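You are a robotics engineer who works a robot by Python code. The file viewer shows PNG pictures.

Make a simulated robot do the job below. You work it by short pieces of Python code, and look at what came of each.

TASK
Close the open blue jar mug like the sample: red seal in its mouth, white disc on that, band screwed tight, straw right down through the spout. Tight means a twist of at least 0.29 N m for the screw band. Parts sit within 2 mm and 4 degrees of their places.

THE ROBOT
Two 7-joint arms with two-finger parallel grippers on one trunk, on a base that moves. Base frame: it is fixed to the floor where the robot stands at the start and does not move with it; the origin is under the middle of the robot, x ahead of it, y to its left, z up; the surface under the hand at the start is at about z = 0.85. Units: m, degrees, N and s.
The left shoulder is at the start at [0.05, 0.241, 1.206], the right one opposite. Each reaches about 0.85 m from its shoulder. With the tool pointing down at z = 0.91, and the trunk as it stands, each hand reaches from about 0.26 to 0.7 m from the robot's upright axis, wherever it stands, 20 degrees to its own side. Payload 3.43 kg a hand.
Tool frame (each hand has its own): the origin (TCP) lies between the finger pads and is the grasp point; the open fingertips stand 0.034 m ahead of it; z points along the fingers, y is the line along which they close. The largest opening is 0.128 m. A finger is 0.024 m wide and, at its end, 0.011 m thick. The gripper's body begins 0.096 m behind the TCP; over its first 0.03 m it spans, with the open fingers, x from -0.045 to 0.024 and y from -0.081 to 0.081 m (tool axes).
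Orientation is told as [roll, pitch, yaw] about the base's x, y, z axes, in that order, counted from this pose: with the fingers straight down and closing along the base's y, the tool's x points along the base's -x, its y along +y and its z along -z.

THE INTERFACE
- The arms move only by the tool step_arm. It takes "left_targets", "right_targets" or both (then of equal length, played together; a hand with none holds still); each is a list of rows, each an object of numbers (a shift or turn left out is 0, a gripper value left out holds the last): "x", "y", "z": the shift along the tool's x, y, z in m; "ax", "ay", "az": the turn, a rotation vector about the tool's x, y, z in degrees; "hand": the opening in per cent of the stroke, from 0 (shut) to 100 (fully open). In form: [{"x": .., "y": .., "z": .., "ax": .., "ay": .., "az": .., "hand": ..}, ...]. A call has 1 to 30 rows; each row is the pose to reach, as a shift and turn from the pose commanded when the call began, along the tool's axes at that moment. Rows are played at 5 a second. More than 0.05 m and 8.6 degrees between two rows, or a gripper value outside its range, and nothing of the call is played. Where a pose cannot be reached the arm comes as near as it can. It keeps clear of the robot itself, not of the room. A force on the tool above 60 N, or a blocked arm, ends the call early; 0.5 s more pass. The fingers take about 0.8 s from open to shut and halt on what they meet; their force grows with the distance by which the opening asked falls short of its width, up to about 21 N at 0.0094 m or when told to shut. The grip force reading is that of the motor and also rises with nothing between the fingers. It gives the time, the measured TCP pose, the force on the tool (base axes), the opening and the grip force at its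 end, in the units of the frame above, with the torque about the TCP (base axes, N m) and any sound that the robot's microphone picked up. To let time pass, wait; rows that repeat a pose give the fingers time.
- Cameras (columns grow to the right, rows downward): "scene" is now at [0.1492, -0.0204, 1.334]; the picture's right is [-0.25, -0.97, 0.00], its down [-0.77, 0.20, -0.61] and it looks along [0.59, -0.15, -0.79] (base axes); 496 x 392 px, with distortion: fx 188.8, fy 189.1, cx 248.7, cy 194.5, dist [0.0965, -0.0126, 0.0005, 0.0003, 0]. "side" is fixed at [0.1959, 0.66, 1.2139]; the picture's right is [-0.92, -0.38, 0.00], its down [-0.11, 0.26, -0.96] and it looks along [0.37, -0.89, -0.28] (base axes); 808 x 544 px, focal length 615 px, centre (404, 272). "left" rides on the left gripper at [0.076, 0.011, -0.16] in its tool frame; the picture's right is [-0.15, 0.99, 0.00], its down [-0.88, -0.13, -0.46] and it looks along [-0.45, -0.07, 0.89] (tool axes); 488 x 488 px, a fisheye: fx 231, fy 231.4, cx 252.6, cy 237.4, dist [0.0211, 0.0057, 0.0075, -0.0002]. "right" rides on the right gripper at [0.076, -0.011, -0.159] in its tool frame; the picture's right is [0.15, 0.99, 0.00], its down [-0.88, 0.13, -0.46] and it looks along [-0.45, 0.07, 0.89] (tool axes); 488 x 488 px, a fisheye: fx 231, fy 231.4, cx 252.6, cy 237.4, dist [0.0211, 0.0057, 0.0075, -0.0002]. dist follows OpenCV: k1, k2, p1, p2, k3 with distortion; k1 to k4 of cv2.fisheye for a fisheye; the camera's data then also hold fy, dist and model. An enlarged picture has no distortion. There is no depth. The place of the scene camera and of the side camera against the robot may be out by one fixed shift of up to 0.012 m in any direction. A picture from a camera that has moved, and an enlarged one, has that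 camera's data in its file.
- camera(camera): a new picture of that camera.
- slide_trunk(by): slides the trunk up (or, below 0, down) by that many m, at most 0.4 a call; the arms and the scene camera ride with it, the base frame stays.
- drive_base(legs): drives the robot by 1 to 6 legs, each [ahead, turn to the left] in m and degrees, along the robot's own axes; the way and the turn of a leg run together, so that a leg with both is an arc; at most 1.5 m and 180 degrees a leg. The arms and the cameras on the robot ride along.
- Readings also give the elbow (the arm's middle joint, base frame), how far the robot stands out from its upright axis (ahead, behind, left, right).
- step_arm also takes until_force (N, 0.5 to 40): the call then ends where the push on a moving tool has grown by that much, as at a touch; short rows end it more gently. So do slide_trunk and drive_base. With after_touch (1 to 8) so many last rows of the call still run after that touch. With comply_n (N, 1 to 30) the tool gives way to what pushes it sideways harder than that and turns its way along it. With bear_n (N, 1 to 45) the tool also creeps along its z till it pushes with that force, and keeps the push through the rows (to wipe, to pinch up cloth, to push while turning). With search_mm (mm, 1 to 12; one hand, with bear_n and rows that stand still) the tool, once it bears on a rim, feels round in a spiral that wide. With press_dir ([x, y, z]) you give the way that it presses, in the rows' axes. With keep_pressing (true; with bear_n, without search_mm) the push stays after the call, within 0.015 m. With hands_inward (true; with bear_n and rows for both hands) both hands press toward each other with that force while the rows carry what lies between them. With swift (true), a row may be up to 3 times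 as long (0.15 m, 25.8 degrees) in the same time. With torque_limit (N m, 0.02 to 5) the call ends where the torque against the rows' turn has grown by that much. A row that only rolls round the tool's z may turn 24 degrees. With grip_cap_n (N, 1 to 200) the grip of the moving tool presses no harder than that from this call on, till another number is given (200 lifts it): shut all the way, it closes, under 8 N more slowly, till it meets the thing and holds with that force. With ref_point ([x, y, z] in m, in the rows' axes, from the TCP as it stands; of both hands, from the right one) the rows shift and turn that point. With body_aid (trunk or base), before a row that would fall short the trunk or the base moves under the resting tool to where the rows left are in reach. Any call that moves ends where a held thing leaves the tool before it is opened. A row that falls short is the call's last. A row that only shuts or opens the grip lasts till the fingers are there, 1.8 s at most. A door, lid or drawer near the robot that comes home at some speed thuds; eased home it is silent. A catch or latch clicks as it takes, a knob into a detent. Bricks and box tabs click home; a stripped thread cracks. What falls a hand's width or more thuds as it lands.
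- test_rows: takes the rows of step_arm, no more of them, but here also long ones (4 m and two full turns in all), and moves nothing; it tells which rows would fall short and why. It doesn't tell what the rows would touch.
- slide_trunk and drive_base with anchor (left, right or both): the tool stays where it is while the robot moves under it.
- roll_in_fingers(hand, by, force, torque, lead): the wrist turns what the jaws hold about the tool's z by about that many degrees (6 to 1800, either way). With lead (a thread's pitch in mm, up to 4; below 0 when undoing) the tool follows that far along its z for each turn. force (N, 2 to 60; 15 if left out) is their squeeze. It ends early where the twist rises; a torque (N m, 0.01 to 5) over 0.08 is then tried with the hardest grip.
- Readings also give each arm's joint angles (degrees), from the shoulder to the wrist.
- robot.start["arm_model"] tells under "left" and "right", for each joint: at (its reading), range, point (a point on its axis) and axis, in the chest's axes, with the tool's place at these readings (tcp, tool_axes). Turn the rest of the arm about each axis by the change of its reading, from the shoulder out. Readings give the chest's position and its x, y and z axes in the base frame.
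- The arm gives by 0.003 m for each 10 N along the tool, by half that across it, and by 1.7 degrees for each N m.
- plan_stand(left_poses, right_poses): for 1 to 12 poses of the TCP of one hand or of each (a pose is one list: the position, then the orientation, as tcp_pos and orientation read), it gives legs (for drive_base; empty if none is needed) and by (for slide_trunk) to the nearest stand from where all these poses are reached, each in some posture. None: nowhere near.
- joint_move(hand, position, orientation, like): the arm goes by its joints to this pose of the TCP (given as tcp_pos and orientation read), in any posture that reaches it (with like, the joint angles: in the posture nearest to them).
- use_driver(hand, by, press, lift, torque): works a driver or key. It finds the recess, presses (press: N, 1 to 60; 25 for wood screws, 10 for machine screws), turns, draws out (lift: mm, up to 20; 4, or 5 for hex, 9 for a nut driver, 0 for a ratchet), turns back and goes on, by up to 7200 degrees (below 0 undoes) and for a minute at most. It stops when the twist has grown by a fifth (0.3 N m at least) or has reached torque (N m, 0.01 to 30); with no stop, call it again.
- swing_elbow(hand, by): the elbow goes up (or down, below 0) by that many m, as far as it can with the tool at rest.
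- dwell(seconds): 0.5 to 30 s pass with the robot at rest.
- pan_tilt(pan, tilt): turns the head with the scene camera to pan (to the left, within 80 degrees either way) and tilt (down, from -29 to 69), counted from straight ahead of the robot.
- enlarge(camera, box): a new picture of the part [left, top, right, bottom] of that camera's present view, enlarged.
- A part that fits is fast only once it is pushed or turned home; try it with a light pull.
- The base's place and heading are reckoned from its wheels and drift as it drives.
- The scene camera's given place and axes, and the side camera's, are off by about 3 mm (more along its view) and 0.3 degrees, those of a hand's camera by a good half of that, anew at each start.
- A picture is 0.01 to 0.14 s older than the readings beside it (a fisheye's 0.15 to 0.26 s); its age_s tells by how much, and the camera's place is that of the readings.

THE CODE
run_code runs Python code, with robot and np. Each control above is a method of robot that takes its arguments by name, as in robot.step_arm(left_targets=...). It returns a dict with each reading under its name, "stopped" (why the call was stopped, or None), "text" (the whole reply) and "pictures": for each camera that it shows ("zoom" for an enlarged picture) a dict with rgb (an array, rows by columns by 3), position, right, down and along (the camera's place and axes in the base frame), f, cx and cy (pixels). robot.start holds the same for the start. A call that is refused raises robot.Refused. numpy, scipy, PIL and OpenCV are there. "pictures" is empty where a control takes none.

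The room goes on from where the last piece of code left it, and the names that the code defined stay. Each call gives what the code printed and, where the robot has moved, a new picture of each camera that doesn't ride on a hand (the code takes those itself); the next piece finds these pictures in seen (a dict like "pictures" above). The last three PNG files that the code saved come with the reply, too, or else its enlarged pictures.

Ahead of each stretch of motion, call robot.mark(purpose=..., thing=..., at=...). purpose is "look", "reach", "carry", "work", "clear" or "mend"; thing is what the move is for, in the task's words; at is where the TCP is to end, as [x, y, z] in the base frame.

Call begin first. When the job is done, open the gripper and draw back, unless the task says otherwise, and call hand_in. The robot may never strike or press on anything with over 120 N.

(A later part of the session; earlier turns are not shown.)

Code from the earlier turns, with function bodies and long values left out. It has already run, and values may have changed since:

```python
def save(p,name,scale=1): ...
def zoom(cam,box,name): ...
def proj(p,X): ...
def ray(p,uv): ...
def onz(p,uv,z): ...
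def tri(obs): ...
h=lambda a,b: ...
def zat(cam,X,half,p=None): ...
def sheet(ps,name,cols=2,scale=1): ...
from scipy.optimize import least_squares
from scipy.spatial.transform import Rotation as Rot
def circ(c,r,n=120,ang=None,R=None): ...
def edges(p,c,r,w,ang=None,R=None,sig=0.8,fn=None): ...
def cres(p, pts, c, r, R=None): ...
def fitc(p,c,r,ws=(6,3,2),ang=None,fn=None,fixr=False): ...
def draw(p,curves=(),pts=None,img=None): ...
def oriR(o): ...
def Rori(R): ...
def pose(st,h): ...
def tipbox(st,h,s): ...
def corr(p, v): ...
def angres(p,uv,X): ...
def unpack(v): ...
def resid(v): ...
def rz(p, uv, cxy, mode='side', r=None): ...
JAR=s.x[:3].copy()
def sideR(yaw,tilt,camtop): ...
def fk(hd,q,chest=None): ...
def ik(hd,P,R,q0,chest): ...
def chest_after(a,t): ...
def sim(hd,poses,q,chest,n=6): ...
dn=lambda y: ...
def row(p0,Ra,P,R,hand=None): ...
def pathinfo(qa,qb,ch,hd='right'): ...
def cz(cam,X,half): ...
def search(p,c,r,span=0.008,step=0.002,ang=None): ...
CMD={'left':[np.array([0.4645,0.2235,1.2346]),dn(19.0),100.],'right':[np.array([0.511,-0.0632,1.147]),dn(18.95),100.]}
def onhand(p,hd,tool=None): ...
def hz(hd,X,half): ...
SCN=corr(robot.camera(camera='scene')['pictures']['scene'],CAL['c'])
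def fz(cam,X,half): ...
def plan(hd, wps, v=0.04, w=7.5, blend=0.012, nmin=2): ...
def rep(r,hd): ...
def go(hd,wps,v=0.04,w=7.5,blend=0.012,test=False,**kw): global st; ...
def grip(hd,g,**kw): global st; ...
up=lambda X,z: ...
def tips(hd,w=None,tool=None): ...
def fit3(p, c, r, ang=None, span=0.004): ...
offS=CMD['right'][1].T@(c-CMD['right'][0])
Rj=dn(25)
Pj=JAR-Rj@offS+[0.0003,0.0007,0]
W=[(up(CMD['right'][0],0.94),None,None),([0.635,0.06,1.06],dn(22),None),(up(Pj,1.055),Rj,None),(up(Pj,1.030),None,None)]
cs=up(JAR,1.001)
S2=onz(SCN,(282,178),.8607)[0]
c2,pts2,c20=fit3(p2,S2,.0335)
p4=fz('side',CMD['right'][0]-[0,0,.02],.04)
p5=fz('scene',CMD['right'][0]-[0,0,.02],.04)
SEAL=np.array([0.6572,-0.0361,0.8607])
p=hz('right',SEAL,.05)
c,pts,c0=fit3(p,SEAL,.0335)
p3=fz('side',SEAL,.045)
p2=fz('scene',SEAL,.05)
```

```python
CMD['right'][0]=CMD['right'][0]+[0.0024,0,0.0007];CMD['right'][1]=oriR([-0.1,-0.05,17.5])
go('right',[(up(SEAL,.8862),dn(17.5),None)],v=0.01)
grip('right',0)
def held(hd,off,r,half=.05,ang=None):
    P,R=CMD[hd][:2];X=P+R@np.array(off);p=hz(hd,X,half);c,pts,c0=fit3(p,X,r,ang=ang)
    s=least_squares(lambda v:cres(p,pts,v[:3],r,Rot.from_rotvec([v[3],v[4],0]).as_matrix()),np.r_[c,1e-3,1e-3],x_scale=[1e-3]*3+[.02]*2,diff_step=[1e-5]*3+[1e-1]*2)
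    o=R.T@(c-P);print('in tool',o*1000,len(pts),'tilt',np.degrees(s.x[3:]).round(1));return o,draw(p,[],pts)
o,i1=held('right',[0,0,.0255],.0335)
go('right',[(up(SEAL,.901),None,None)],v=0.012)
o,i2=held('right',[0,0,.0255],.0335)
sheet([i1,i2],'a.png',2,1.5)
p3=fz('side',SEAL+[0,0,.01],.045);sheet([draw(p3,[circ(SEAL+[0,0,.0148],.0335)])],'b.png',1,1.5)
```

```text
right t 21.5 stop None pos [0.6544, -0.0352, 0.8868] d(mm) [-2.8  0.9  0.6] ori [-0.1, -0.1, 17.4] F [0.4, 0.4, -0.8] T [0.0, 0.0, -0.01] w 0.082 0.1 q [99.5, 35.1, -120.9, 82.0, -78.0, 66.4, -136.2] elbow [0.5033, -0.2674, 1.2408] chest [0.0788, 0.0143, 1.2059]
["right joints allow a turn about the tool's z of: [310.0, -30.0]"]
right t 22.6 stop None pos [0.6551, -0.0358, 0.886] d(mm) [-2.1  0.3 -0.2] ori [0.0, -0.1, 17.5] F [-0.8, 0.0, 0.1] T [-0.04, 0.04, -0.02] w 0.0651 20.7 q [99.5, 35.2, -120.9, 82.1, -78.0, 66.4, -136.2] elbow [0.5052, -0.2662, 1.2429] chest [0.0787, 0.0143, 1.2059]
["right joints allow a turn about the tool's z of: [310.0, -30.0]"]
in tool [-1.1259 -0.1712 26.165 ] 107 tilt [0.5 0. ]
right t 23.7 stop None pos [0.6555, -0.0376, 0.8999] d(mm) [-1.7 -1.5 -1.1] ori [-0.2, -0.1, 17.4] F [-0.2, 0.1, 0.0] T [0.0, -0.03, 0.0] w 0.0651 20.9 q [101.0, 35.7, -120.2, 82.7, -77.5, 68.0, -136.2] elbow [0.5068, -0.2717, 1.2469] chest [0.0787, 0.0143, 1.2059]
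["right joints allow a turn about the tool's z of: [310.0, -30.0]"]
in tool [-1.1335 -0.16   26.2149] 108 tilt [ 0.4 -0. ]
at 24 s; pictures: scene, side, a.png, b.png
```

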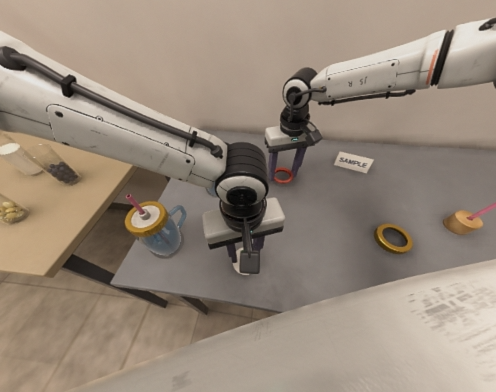

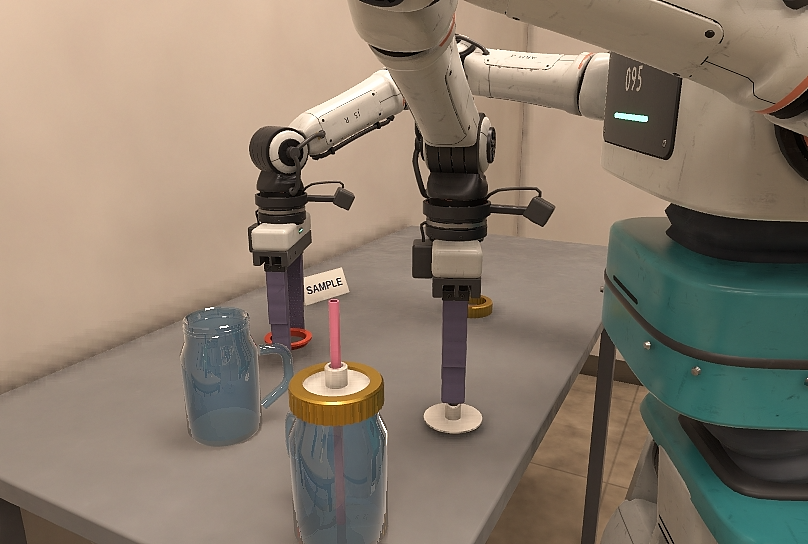

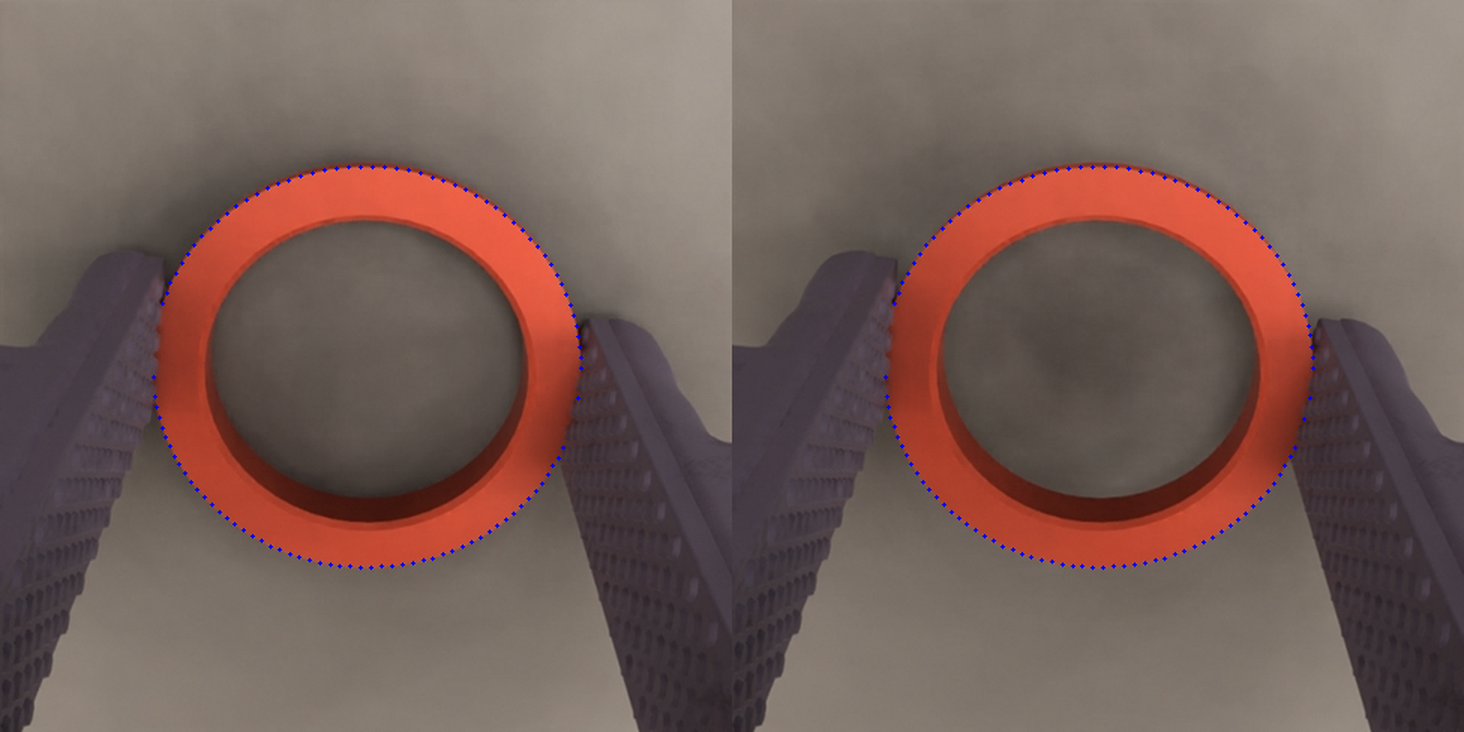

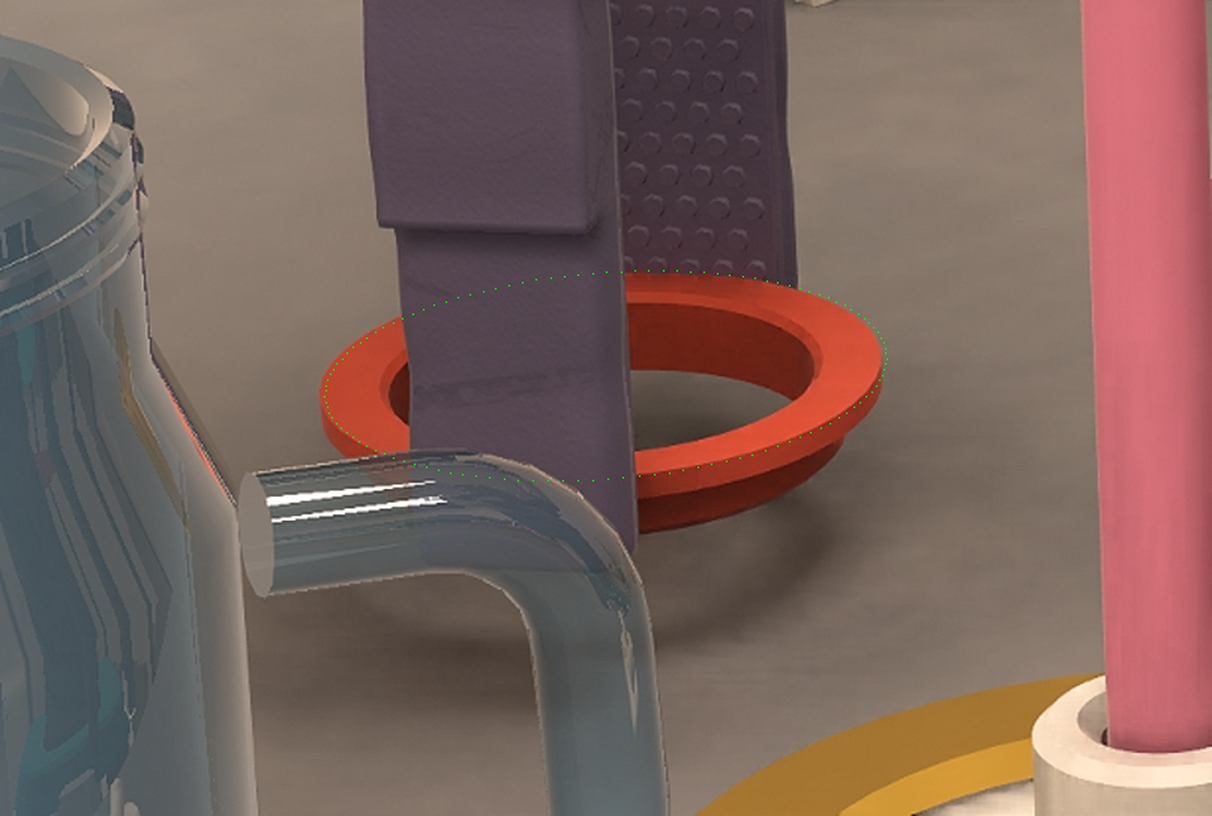

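```python
offS=o.copy()
robot.mark(purpose='carry',thing='red seal',at=up(JAR,1.017).tolist())
W=[([0.645,0.015,1.0],None,None),([0.625,0.095,1.045],None,None),(up(JAR,1.042),None,None),(up(JAR,1.027),None,None)]
go('right',W,v=0.022,blend=0.012)
o,i1=held('right',offS,.0335)
cs=up(JAR,1.0005)
p=hz('right',up(JAR,.98),0.06);p3=fz('side',up(JAR,.99),.04)
sheet([draw(p,[circ(JAR-[0,0,.037],.0403),circ(JAR,.0318),circ(up(JAR,.853),.040)])],'a.png',1,2.2)
sheet([draw(p3,[circ(cs,.0335),circ(JAR,.0318)])],'b.png',1,1.6)
save(robot.camera(camera='left')['pictures']['left'],'c.png',1.5)
```

```text
right t 27.3 stop None pos [0.6072, 0.1705, 1.0274] d(mm) [ 0.5 -1.2  0.4] ori [0.1, 0.2, 17.4] F [-0.6, -0.1, -0.1] T [-0.01, -0.06, 0.04] w 0.0651 20.9 q [106.5, 4.2, -109.2, 59.3, -66.4, 83.6, -127.5] elbow [0.4887, -0.104, 1.2866] chest [0.0788, 0.0144, 1.2063]
["right joints allow a turn about the tool's z of: [310.0, -40.0]"]
in tool [-1.1084 -0.1564 26.3096] 102 tilt [ 0.4 -0.1]
at 27 s; pictures: scene, side, a.png, b.png, c.png
```

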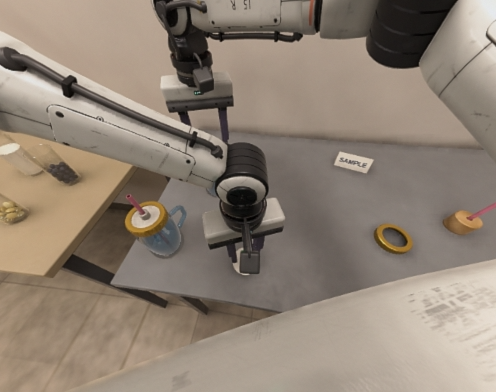

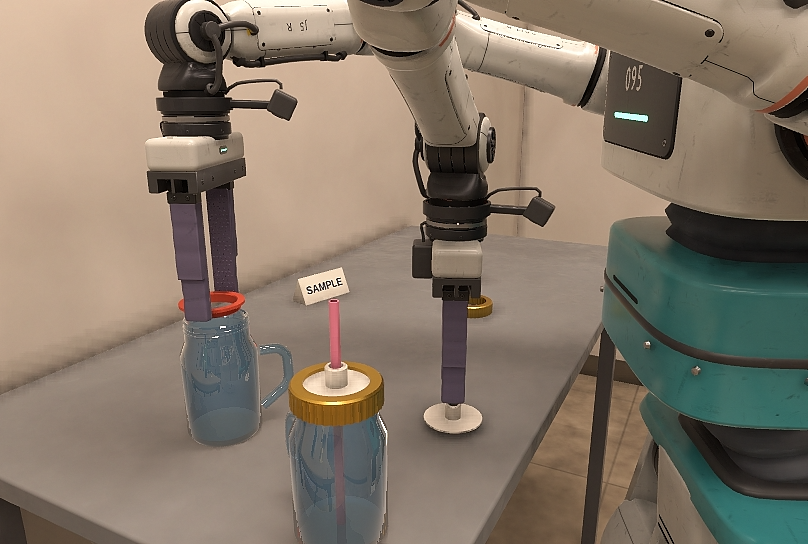

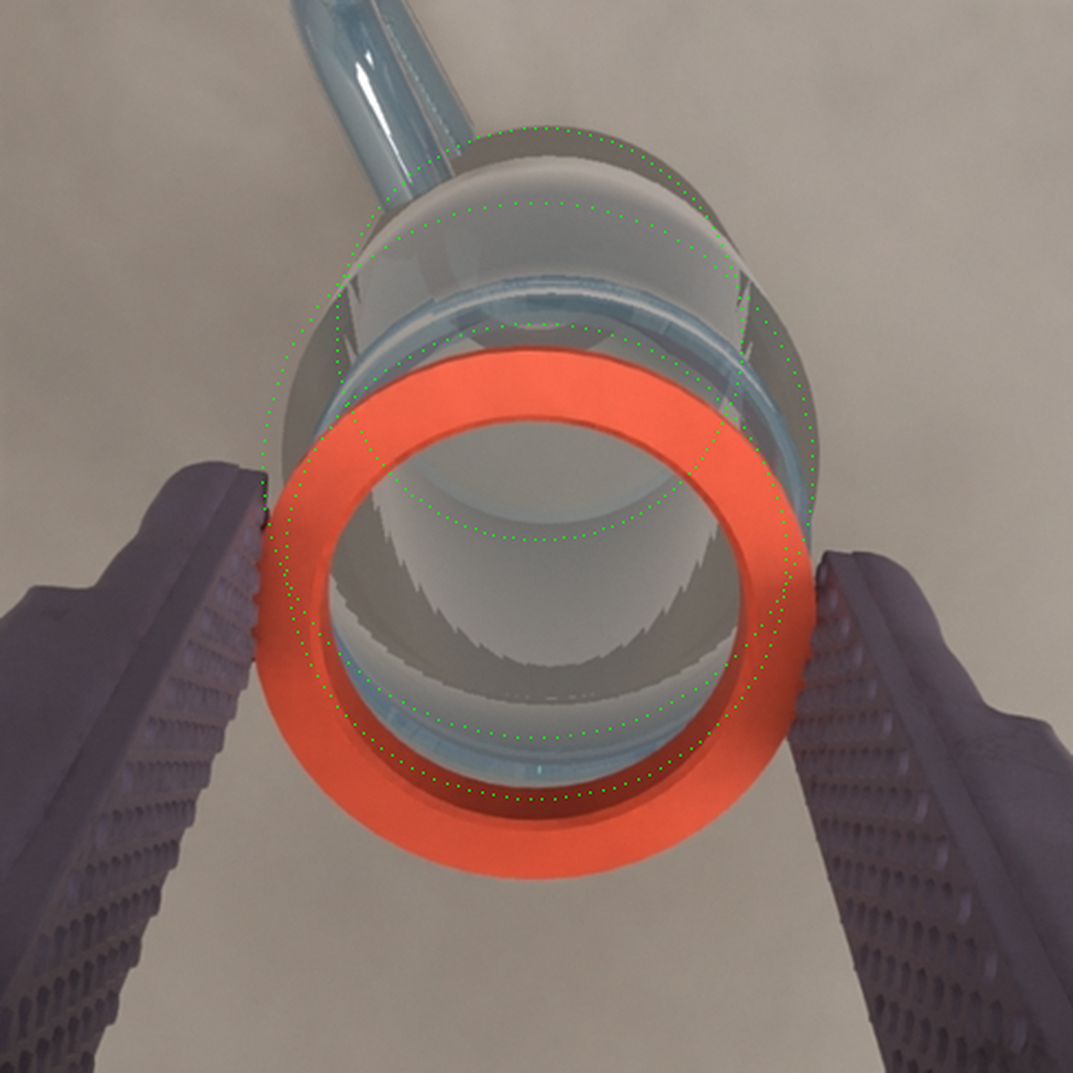

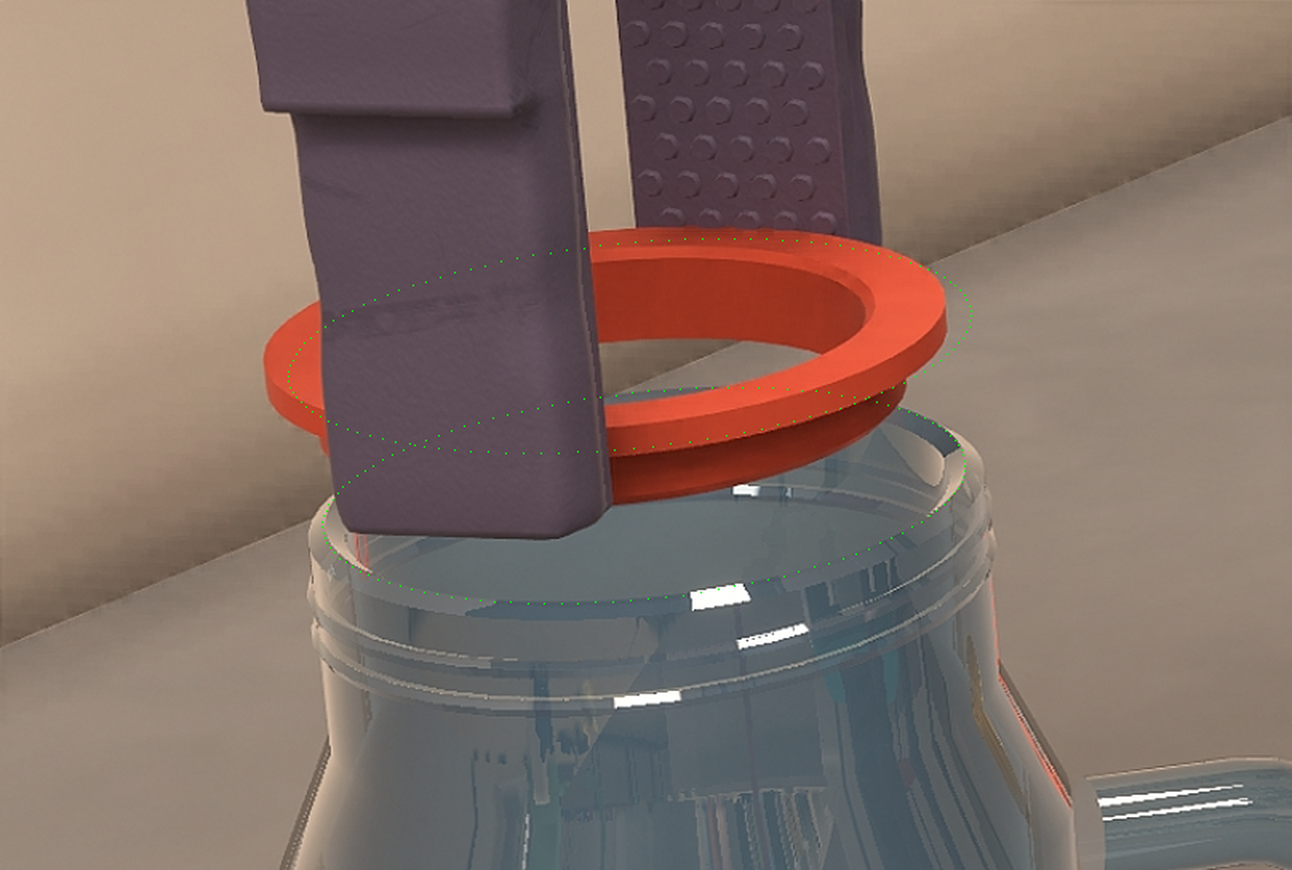

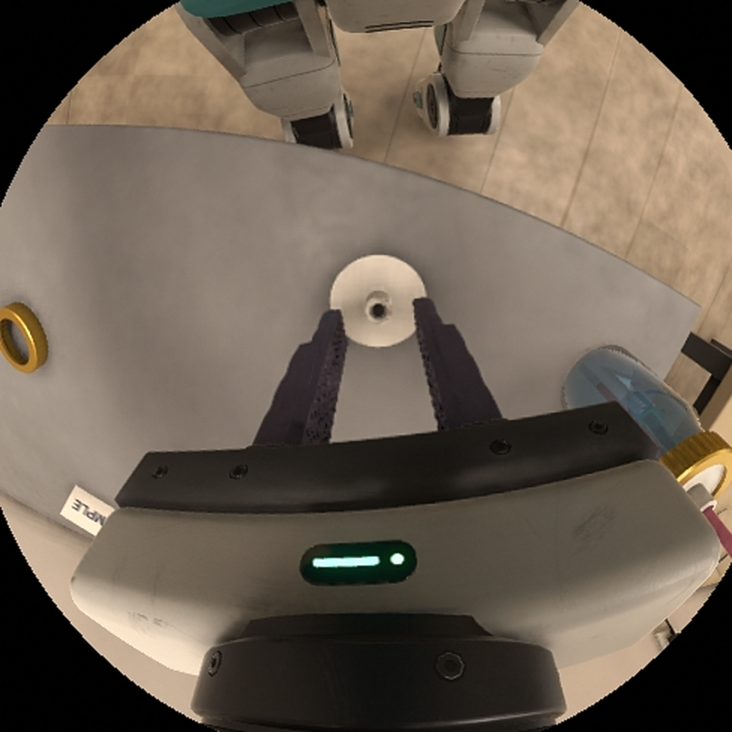

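```python
e=np.array([0.0035,-0.0004,0.0003]);Rj=CMD['right'][1]
CMD['right'][0]=cs+e-Rj@o
print(CMD['right'][0])
cs=up(JAR,0.9955)
go('right',[(cs-Rj@o,None,None)],v=0.008)
def jarview(hd,cs,r,extra=()):
    p=hz(hd,up(JAR,.98),0.05);p3=fz('side',up(JAR,.99),.04)
    sheet([draw(p,[circ(JAR-[0,0,.037],.0395),circ(JAR,.0318),circ(up(JAR,.853),.0395),circ(cs,r)]+list(extra))],'a.png',1,2.2)
    sheet([draw(p3,[circ(cs,r),circ(JAR,.0318)]+list(extra))],'b.png',1,1.6)
jarview('right',cs,.0335)
```

```text
[0.6091 0.1711 1.0271]
right t 28.2 stop None pos [0.6031, 0.1699, 1.0229] d(mm) [-2.5 -1.6  1.1] ori [0.2, 0.1, 17.4] F [0.5, 0.0, -0.4] T [0.02, -0.04, -0.02] w 0.0651 21.2 q [107.4, 4.4, -111.2, 61.1, -64.9, 81.9, -126.7] elbow [0.4844, -0.1083, 1.2895] chest [0.0787, 0.0143, 1.2056]
["right joints allow a turn about the tool's z of: [310.0, -40.0]"]
at 28 s; pictures: scene, side, a.png, b.png
```

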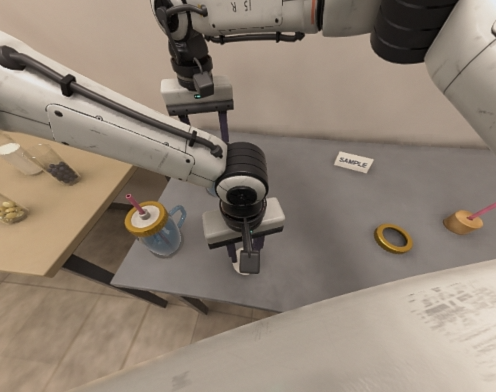

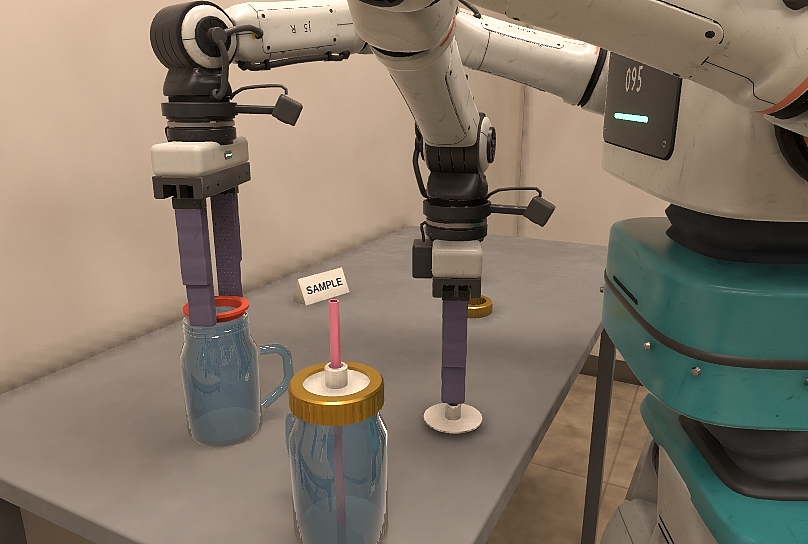

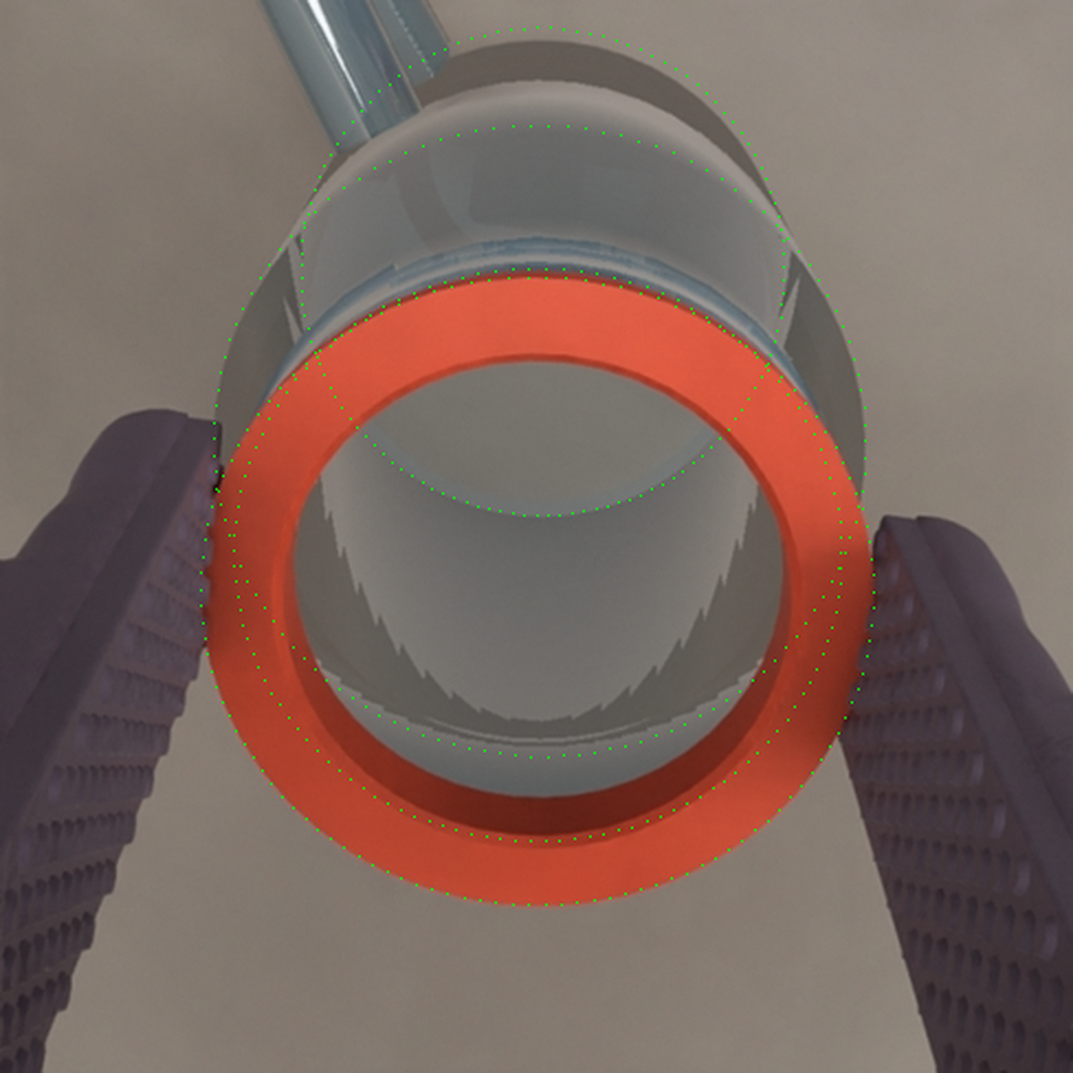

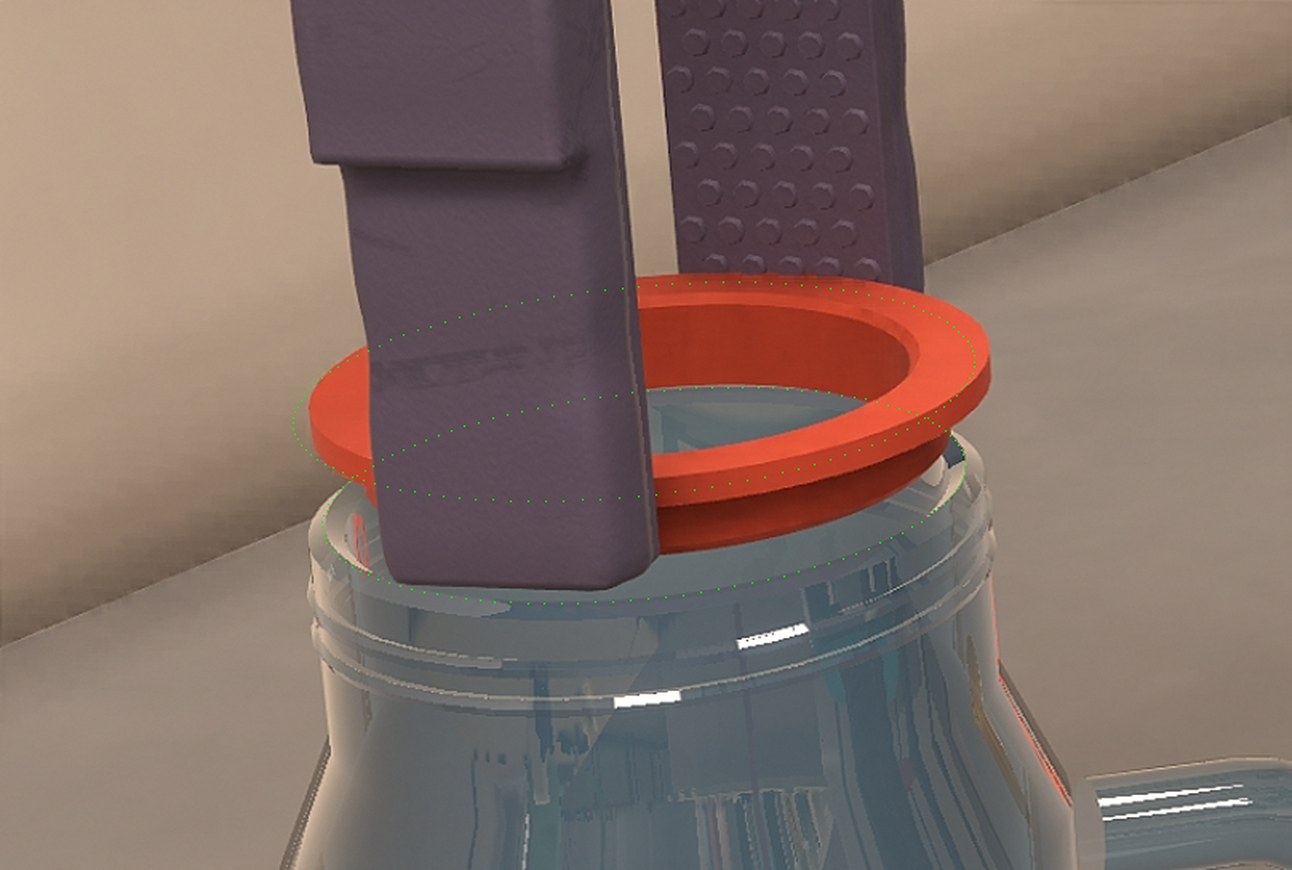

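```python
def sideerr(cs,r,ang=None,half=.04,cam='side',ws=(5,3,2),span=.005):
    p3=fz(cam,cs,half)
    c,r1,pts,m=fitc(p3,search(p3,cs,r,span=span,step=.0005,ang=ang),r,ws=ws,ang=ang,fixr=True)
    d=cs-p3['position'];u=d[:2]/np.linalg.norm(d[:2]);n=np.array([-u[1],u[0]]);e=(c-cs)[:2]
    print(cam,'left by',round(1000*e@n,2),'n',n.round(3),'up (if no range error)',round(1000*(e@u)*-d[2]/np.linalg.norm(d[:2]),2),len(pts))
    return p3,c,pts
p3,c,pts=sideerr(cs,.0335)
jarview('right',cs,.0335);sheet([draw(p3,[],pts)],'c.png',1)
```

```text
side left by -1.46 n [0.759 0.652] up (if no range error) 1.47 46
at 28 s; pictures: a.png, b.png, c.png
```

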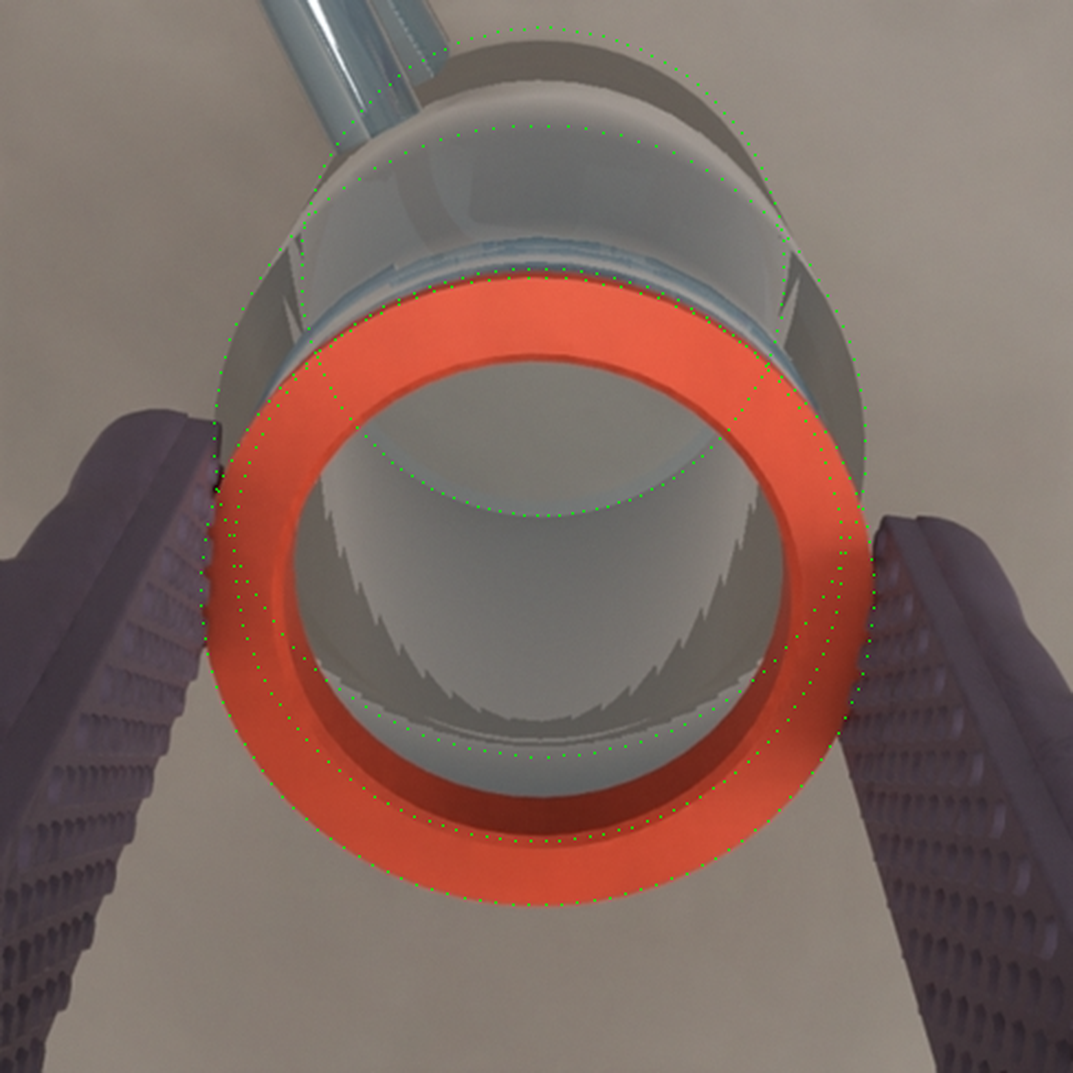

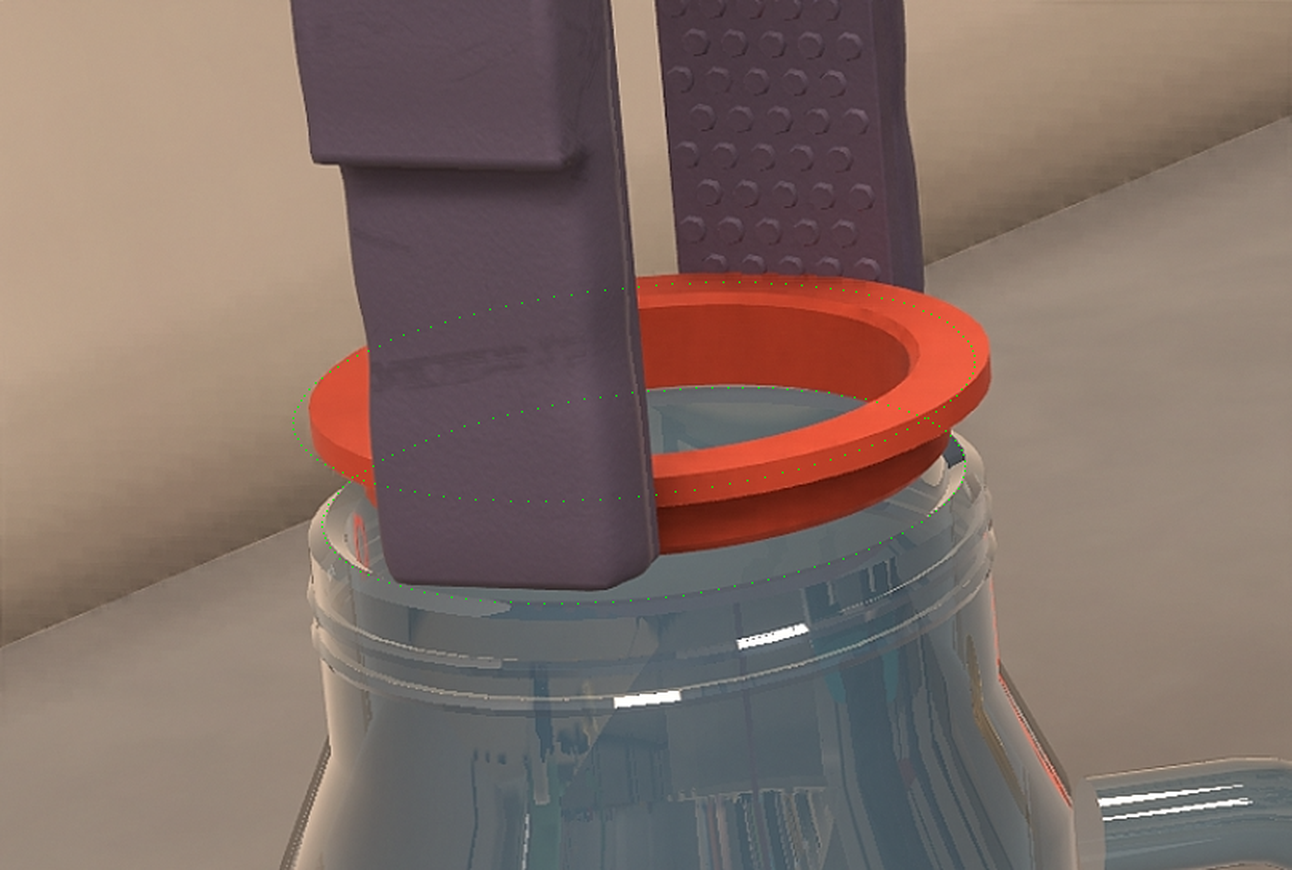

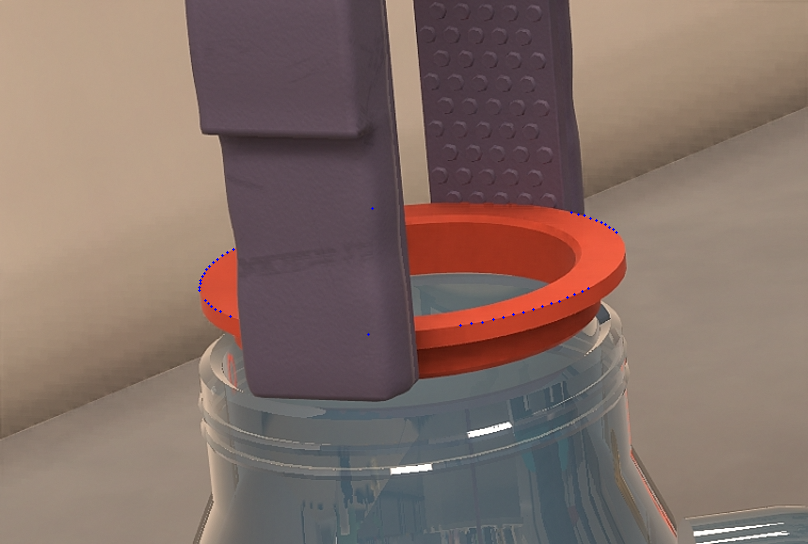

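```python
P=CMD['right'][0].copy();CMD['right'][0]=P+[-0.0010,-0.0004,0.0008]
go('right',[(P-[0,0,0.001],None,None),(P-[0,0,0.0065],None,None)],v=0.002,blend=0.0003,until_force=2.5)
cs=up(JAR,0.9905)
p3,c,pts=sideerr(cs,.0335)
CMDsave=[CMD['right'][0].copy(),CMD['right'][1].copy()]
CMD['right'][0]=cs-Rj@o;CMD['right'][1]=Rj
o2,_=held('right',o,.0335)
jarview('right',cs,.0335)
```

```text
right t 30.1 stop stopped in row 6 (right hand): the force on the tool changed by as much as was asked; the commanded pose now lies on the row's line, as far along as the tool got pos [0.6029, 0.1705, 1.0163] d(mm) [0. 0. 0.] ori [0.1, 0.1, 17.4] F [0.2, -0.8, 0.3] T [-0.04, -0.01, -0.01] w 0.0651 21.0 q [106.7, 4.2, -111.3, 60.8, -65.3, 81.5, -126.8] elbow [0.4881, -0.1073, 1.2894] chest [0.0787, 0.0142, 1.2055]
["right joints allow a turn about the tool's z of: [310.0, -40.0]", "stopped in row 6 (right hand): the force on the tool changed by as much as was asked; the commanded pose now lies on the row's line, as far along as the tool got"]
side left by -0.52 n [0.759 0.652] up (if no range error) 0.11 55
in tool [-1.1067 -0.1318 26.2671] 99 tilt [ 0.4 -0.1]
at 30 s; pictures: scene, side, a.png, b.png
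```

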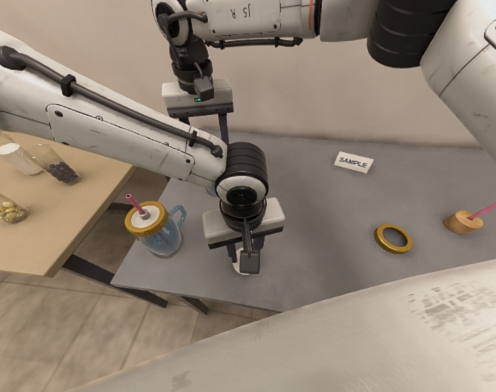

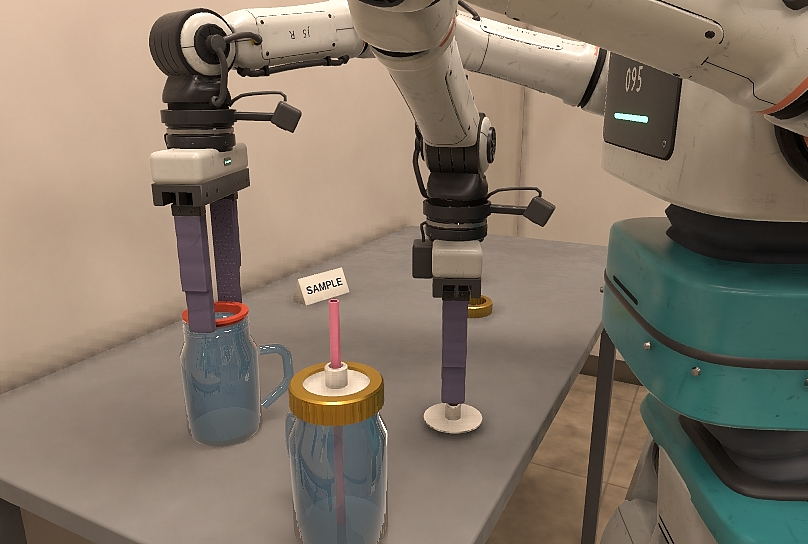

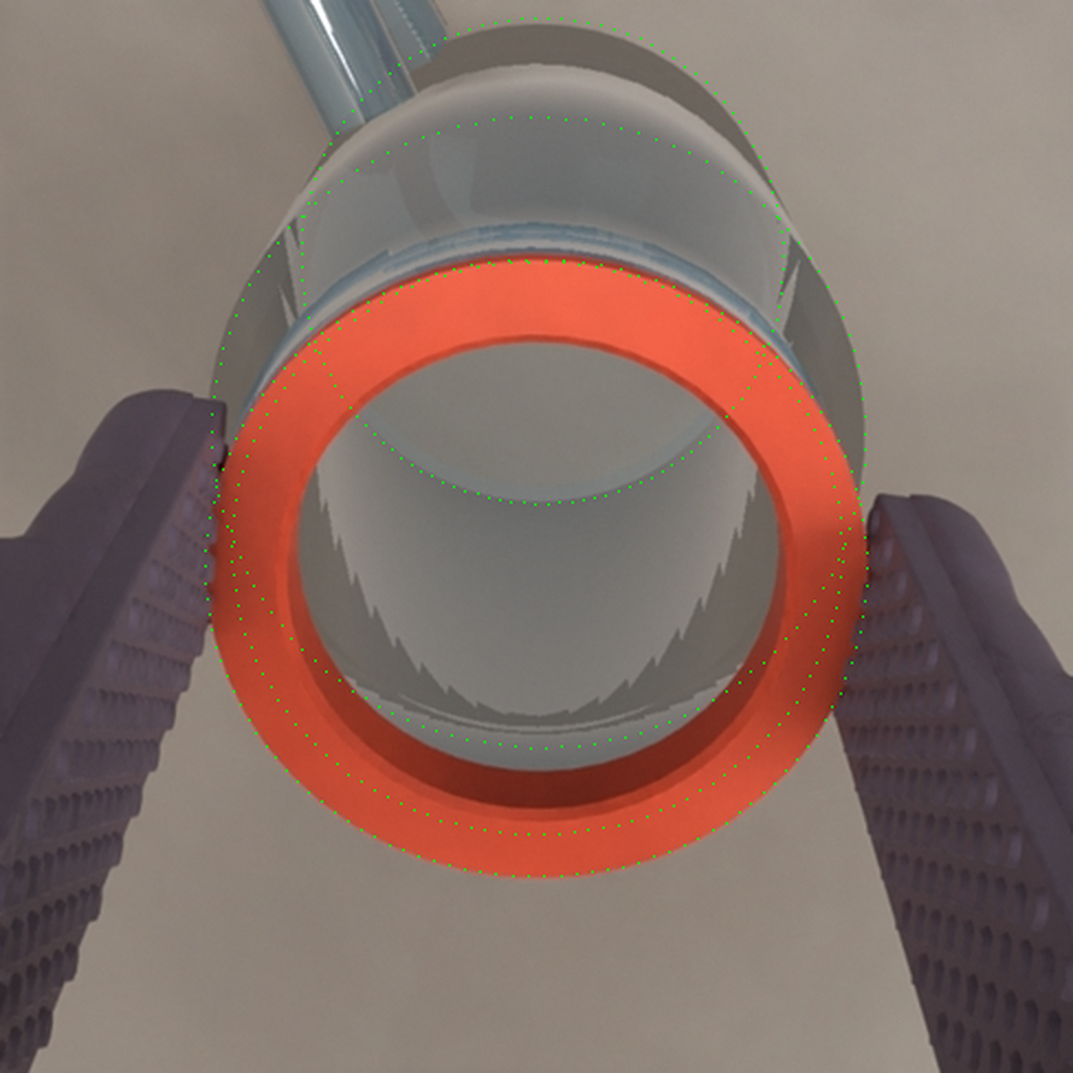

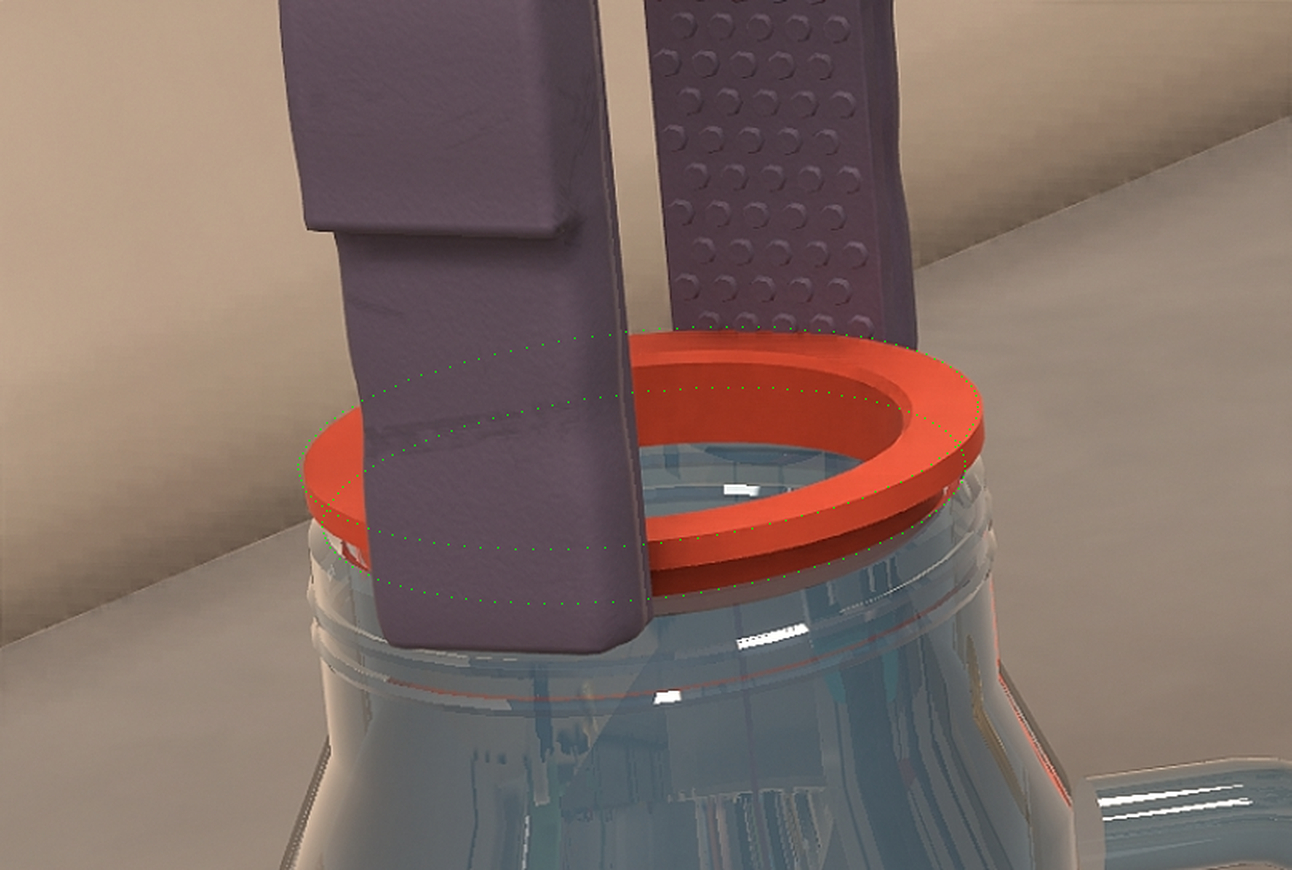

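```python
robot.mark(purpose='clear',thing='red seal',at=up(JAR,1.06).tolist())
grip('right',73)
cs=up(JAR,0.9871)
p3,c,pts=sideerr(cs,.0335)
o2,_=held('right',o+[0,0,.003],.0335)
jarview('right',cs,.0335)
```

```text
right t 30.9 stop None pos [0.6029, 0.1705, 1.0162] d(mm) [-2.7 -1.  -0.6] ori [0.1, 0.1, 17.4] F [-0.2, -0.8, 0.0] T [0.01, -0.03, 0.03] w 0.0932 0.0 q [106.7, 4.2, -111.3, 60.8, -65.3, 81.5, -126.8] elbow [0.4881, -0.1073, 1.2894] chest [0.0787, 0.0143, 1.2056]
["right joints allow a turn about the tool's z of: [310.0, -40.0]"]
side left by -0.24 n [0.759 0.652] up (if no range error) -1.25 73
in tool [-0.7056 -0.2053 30.1045] 100 tilt [ 0.7 -1.2]
at 31 s; pictures: scene, side, a.png, b.png
```

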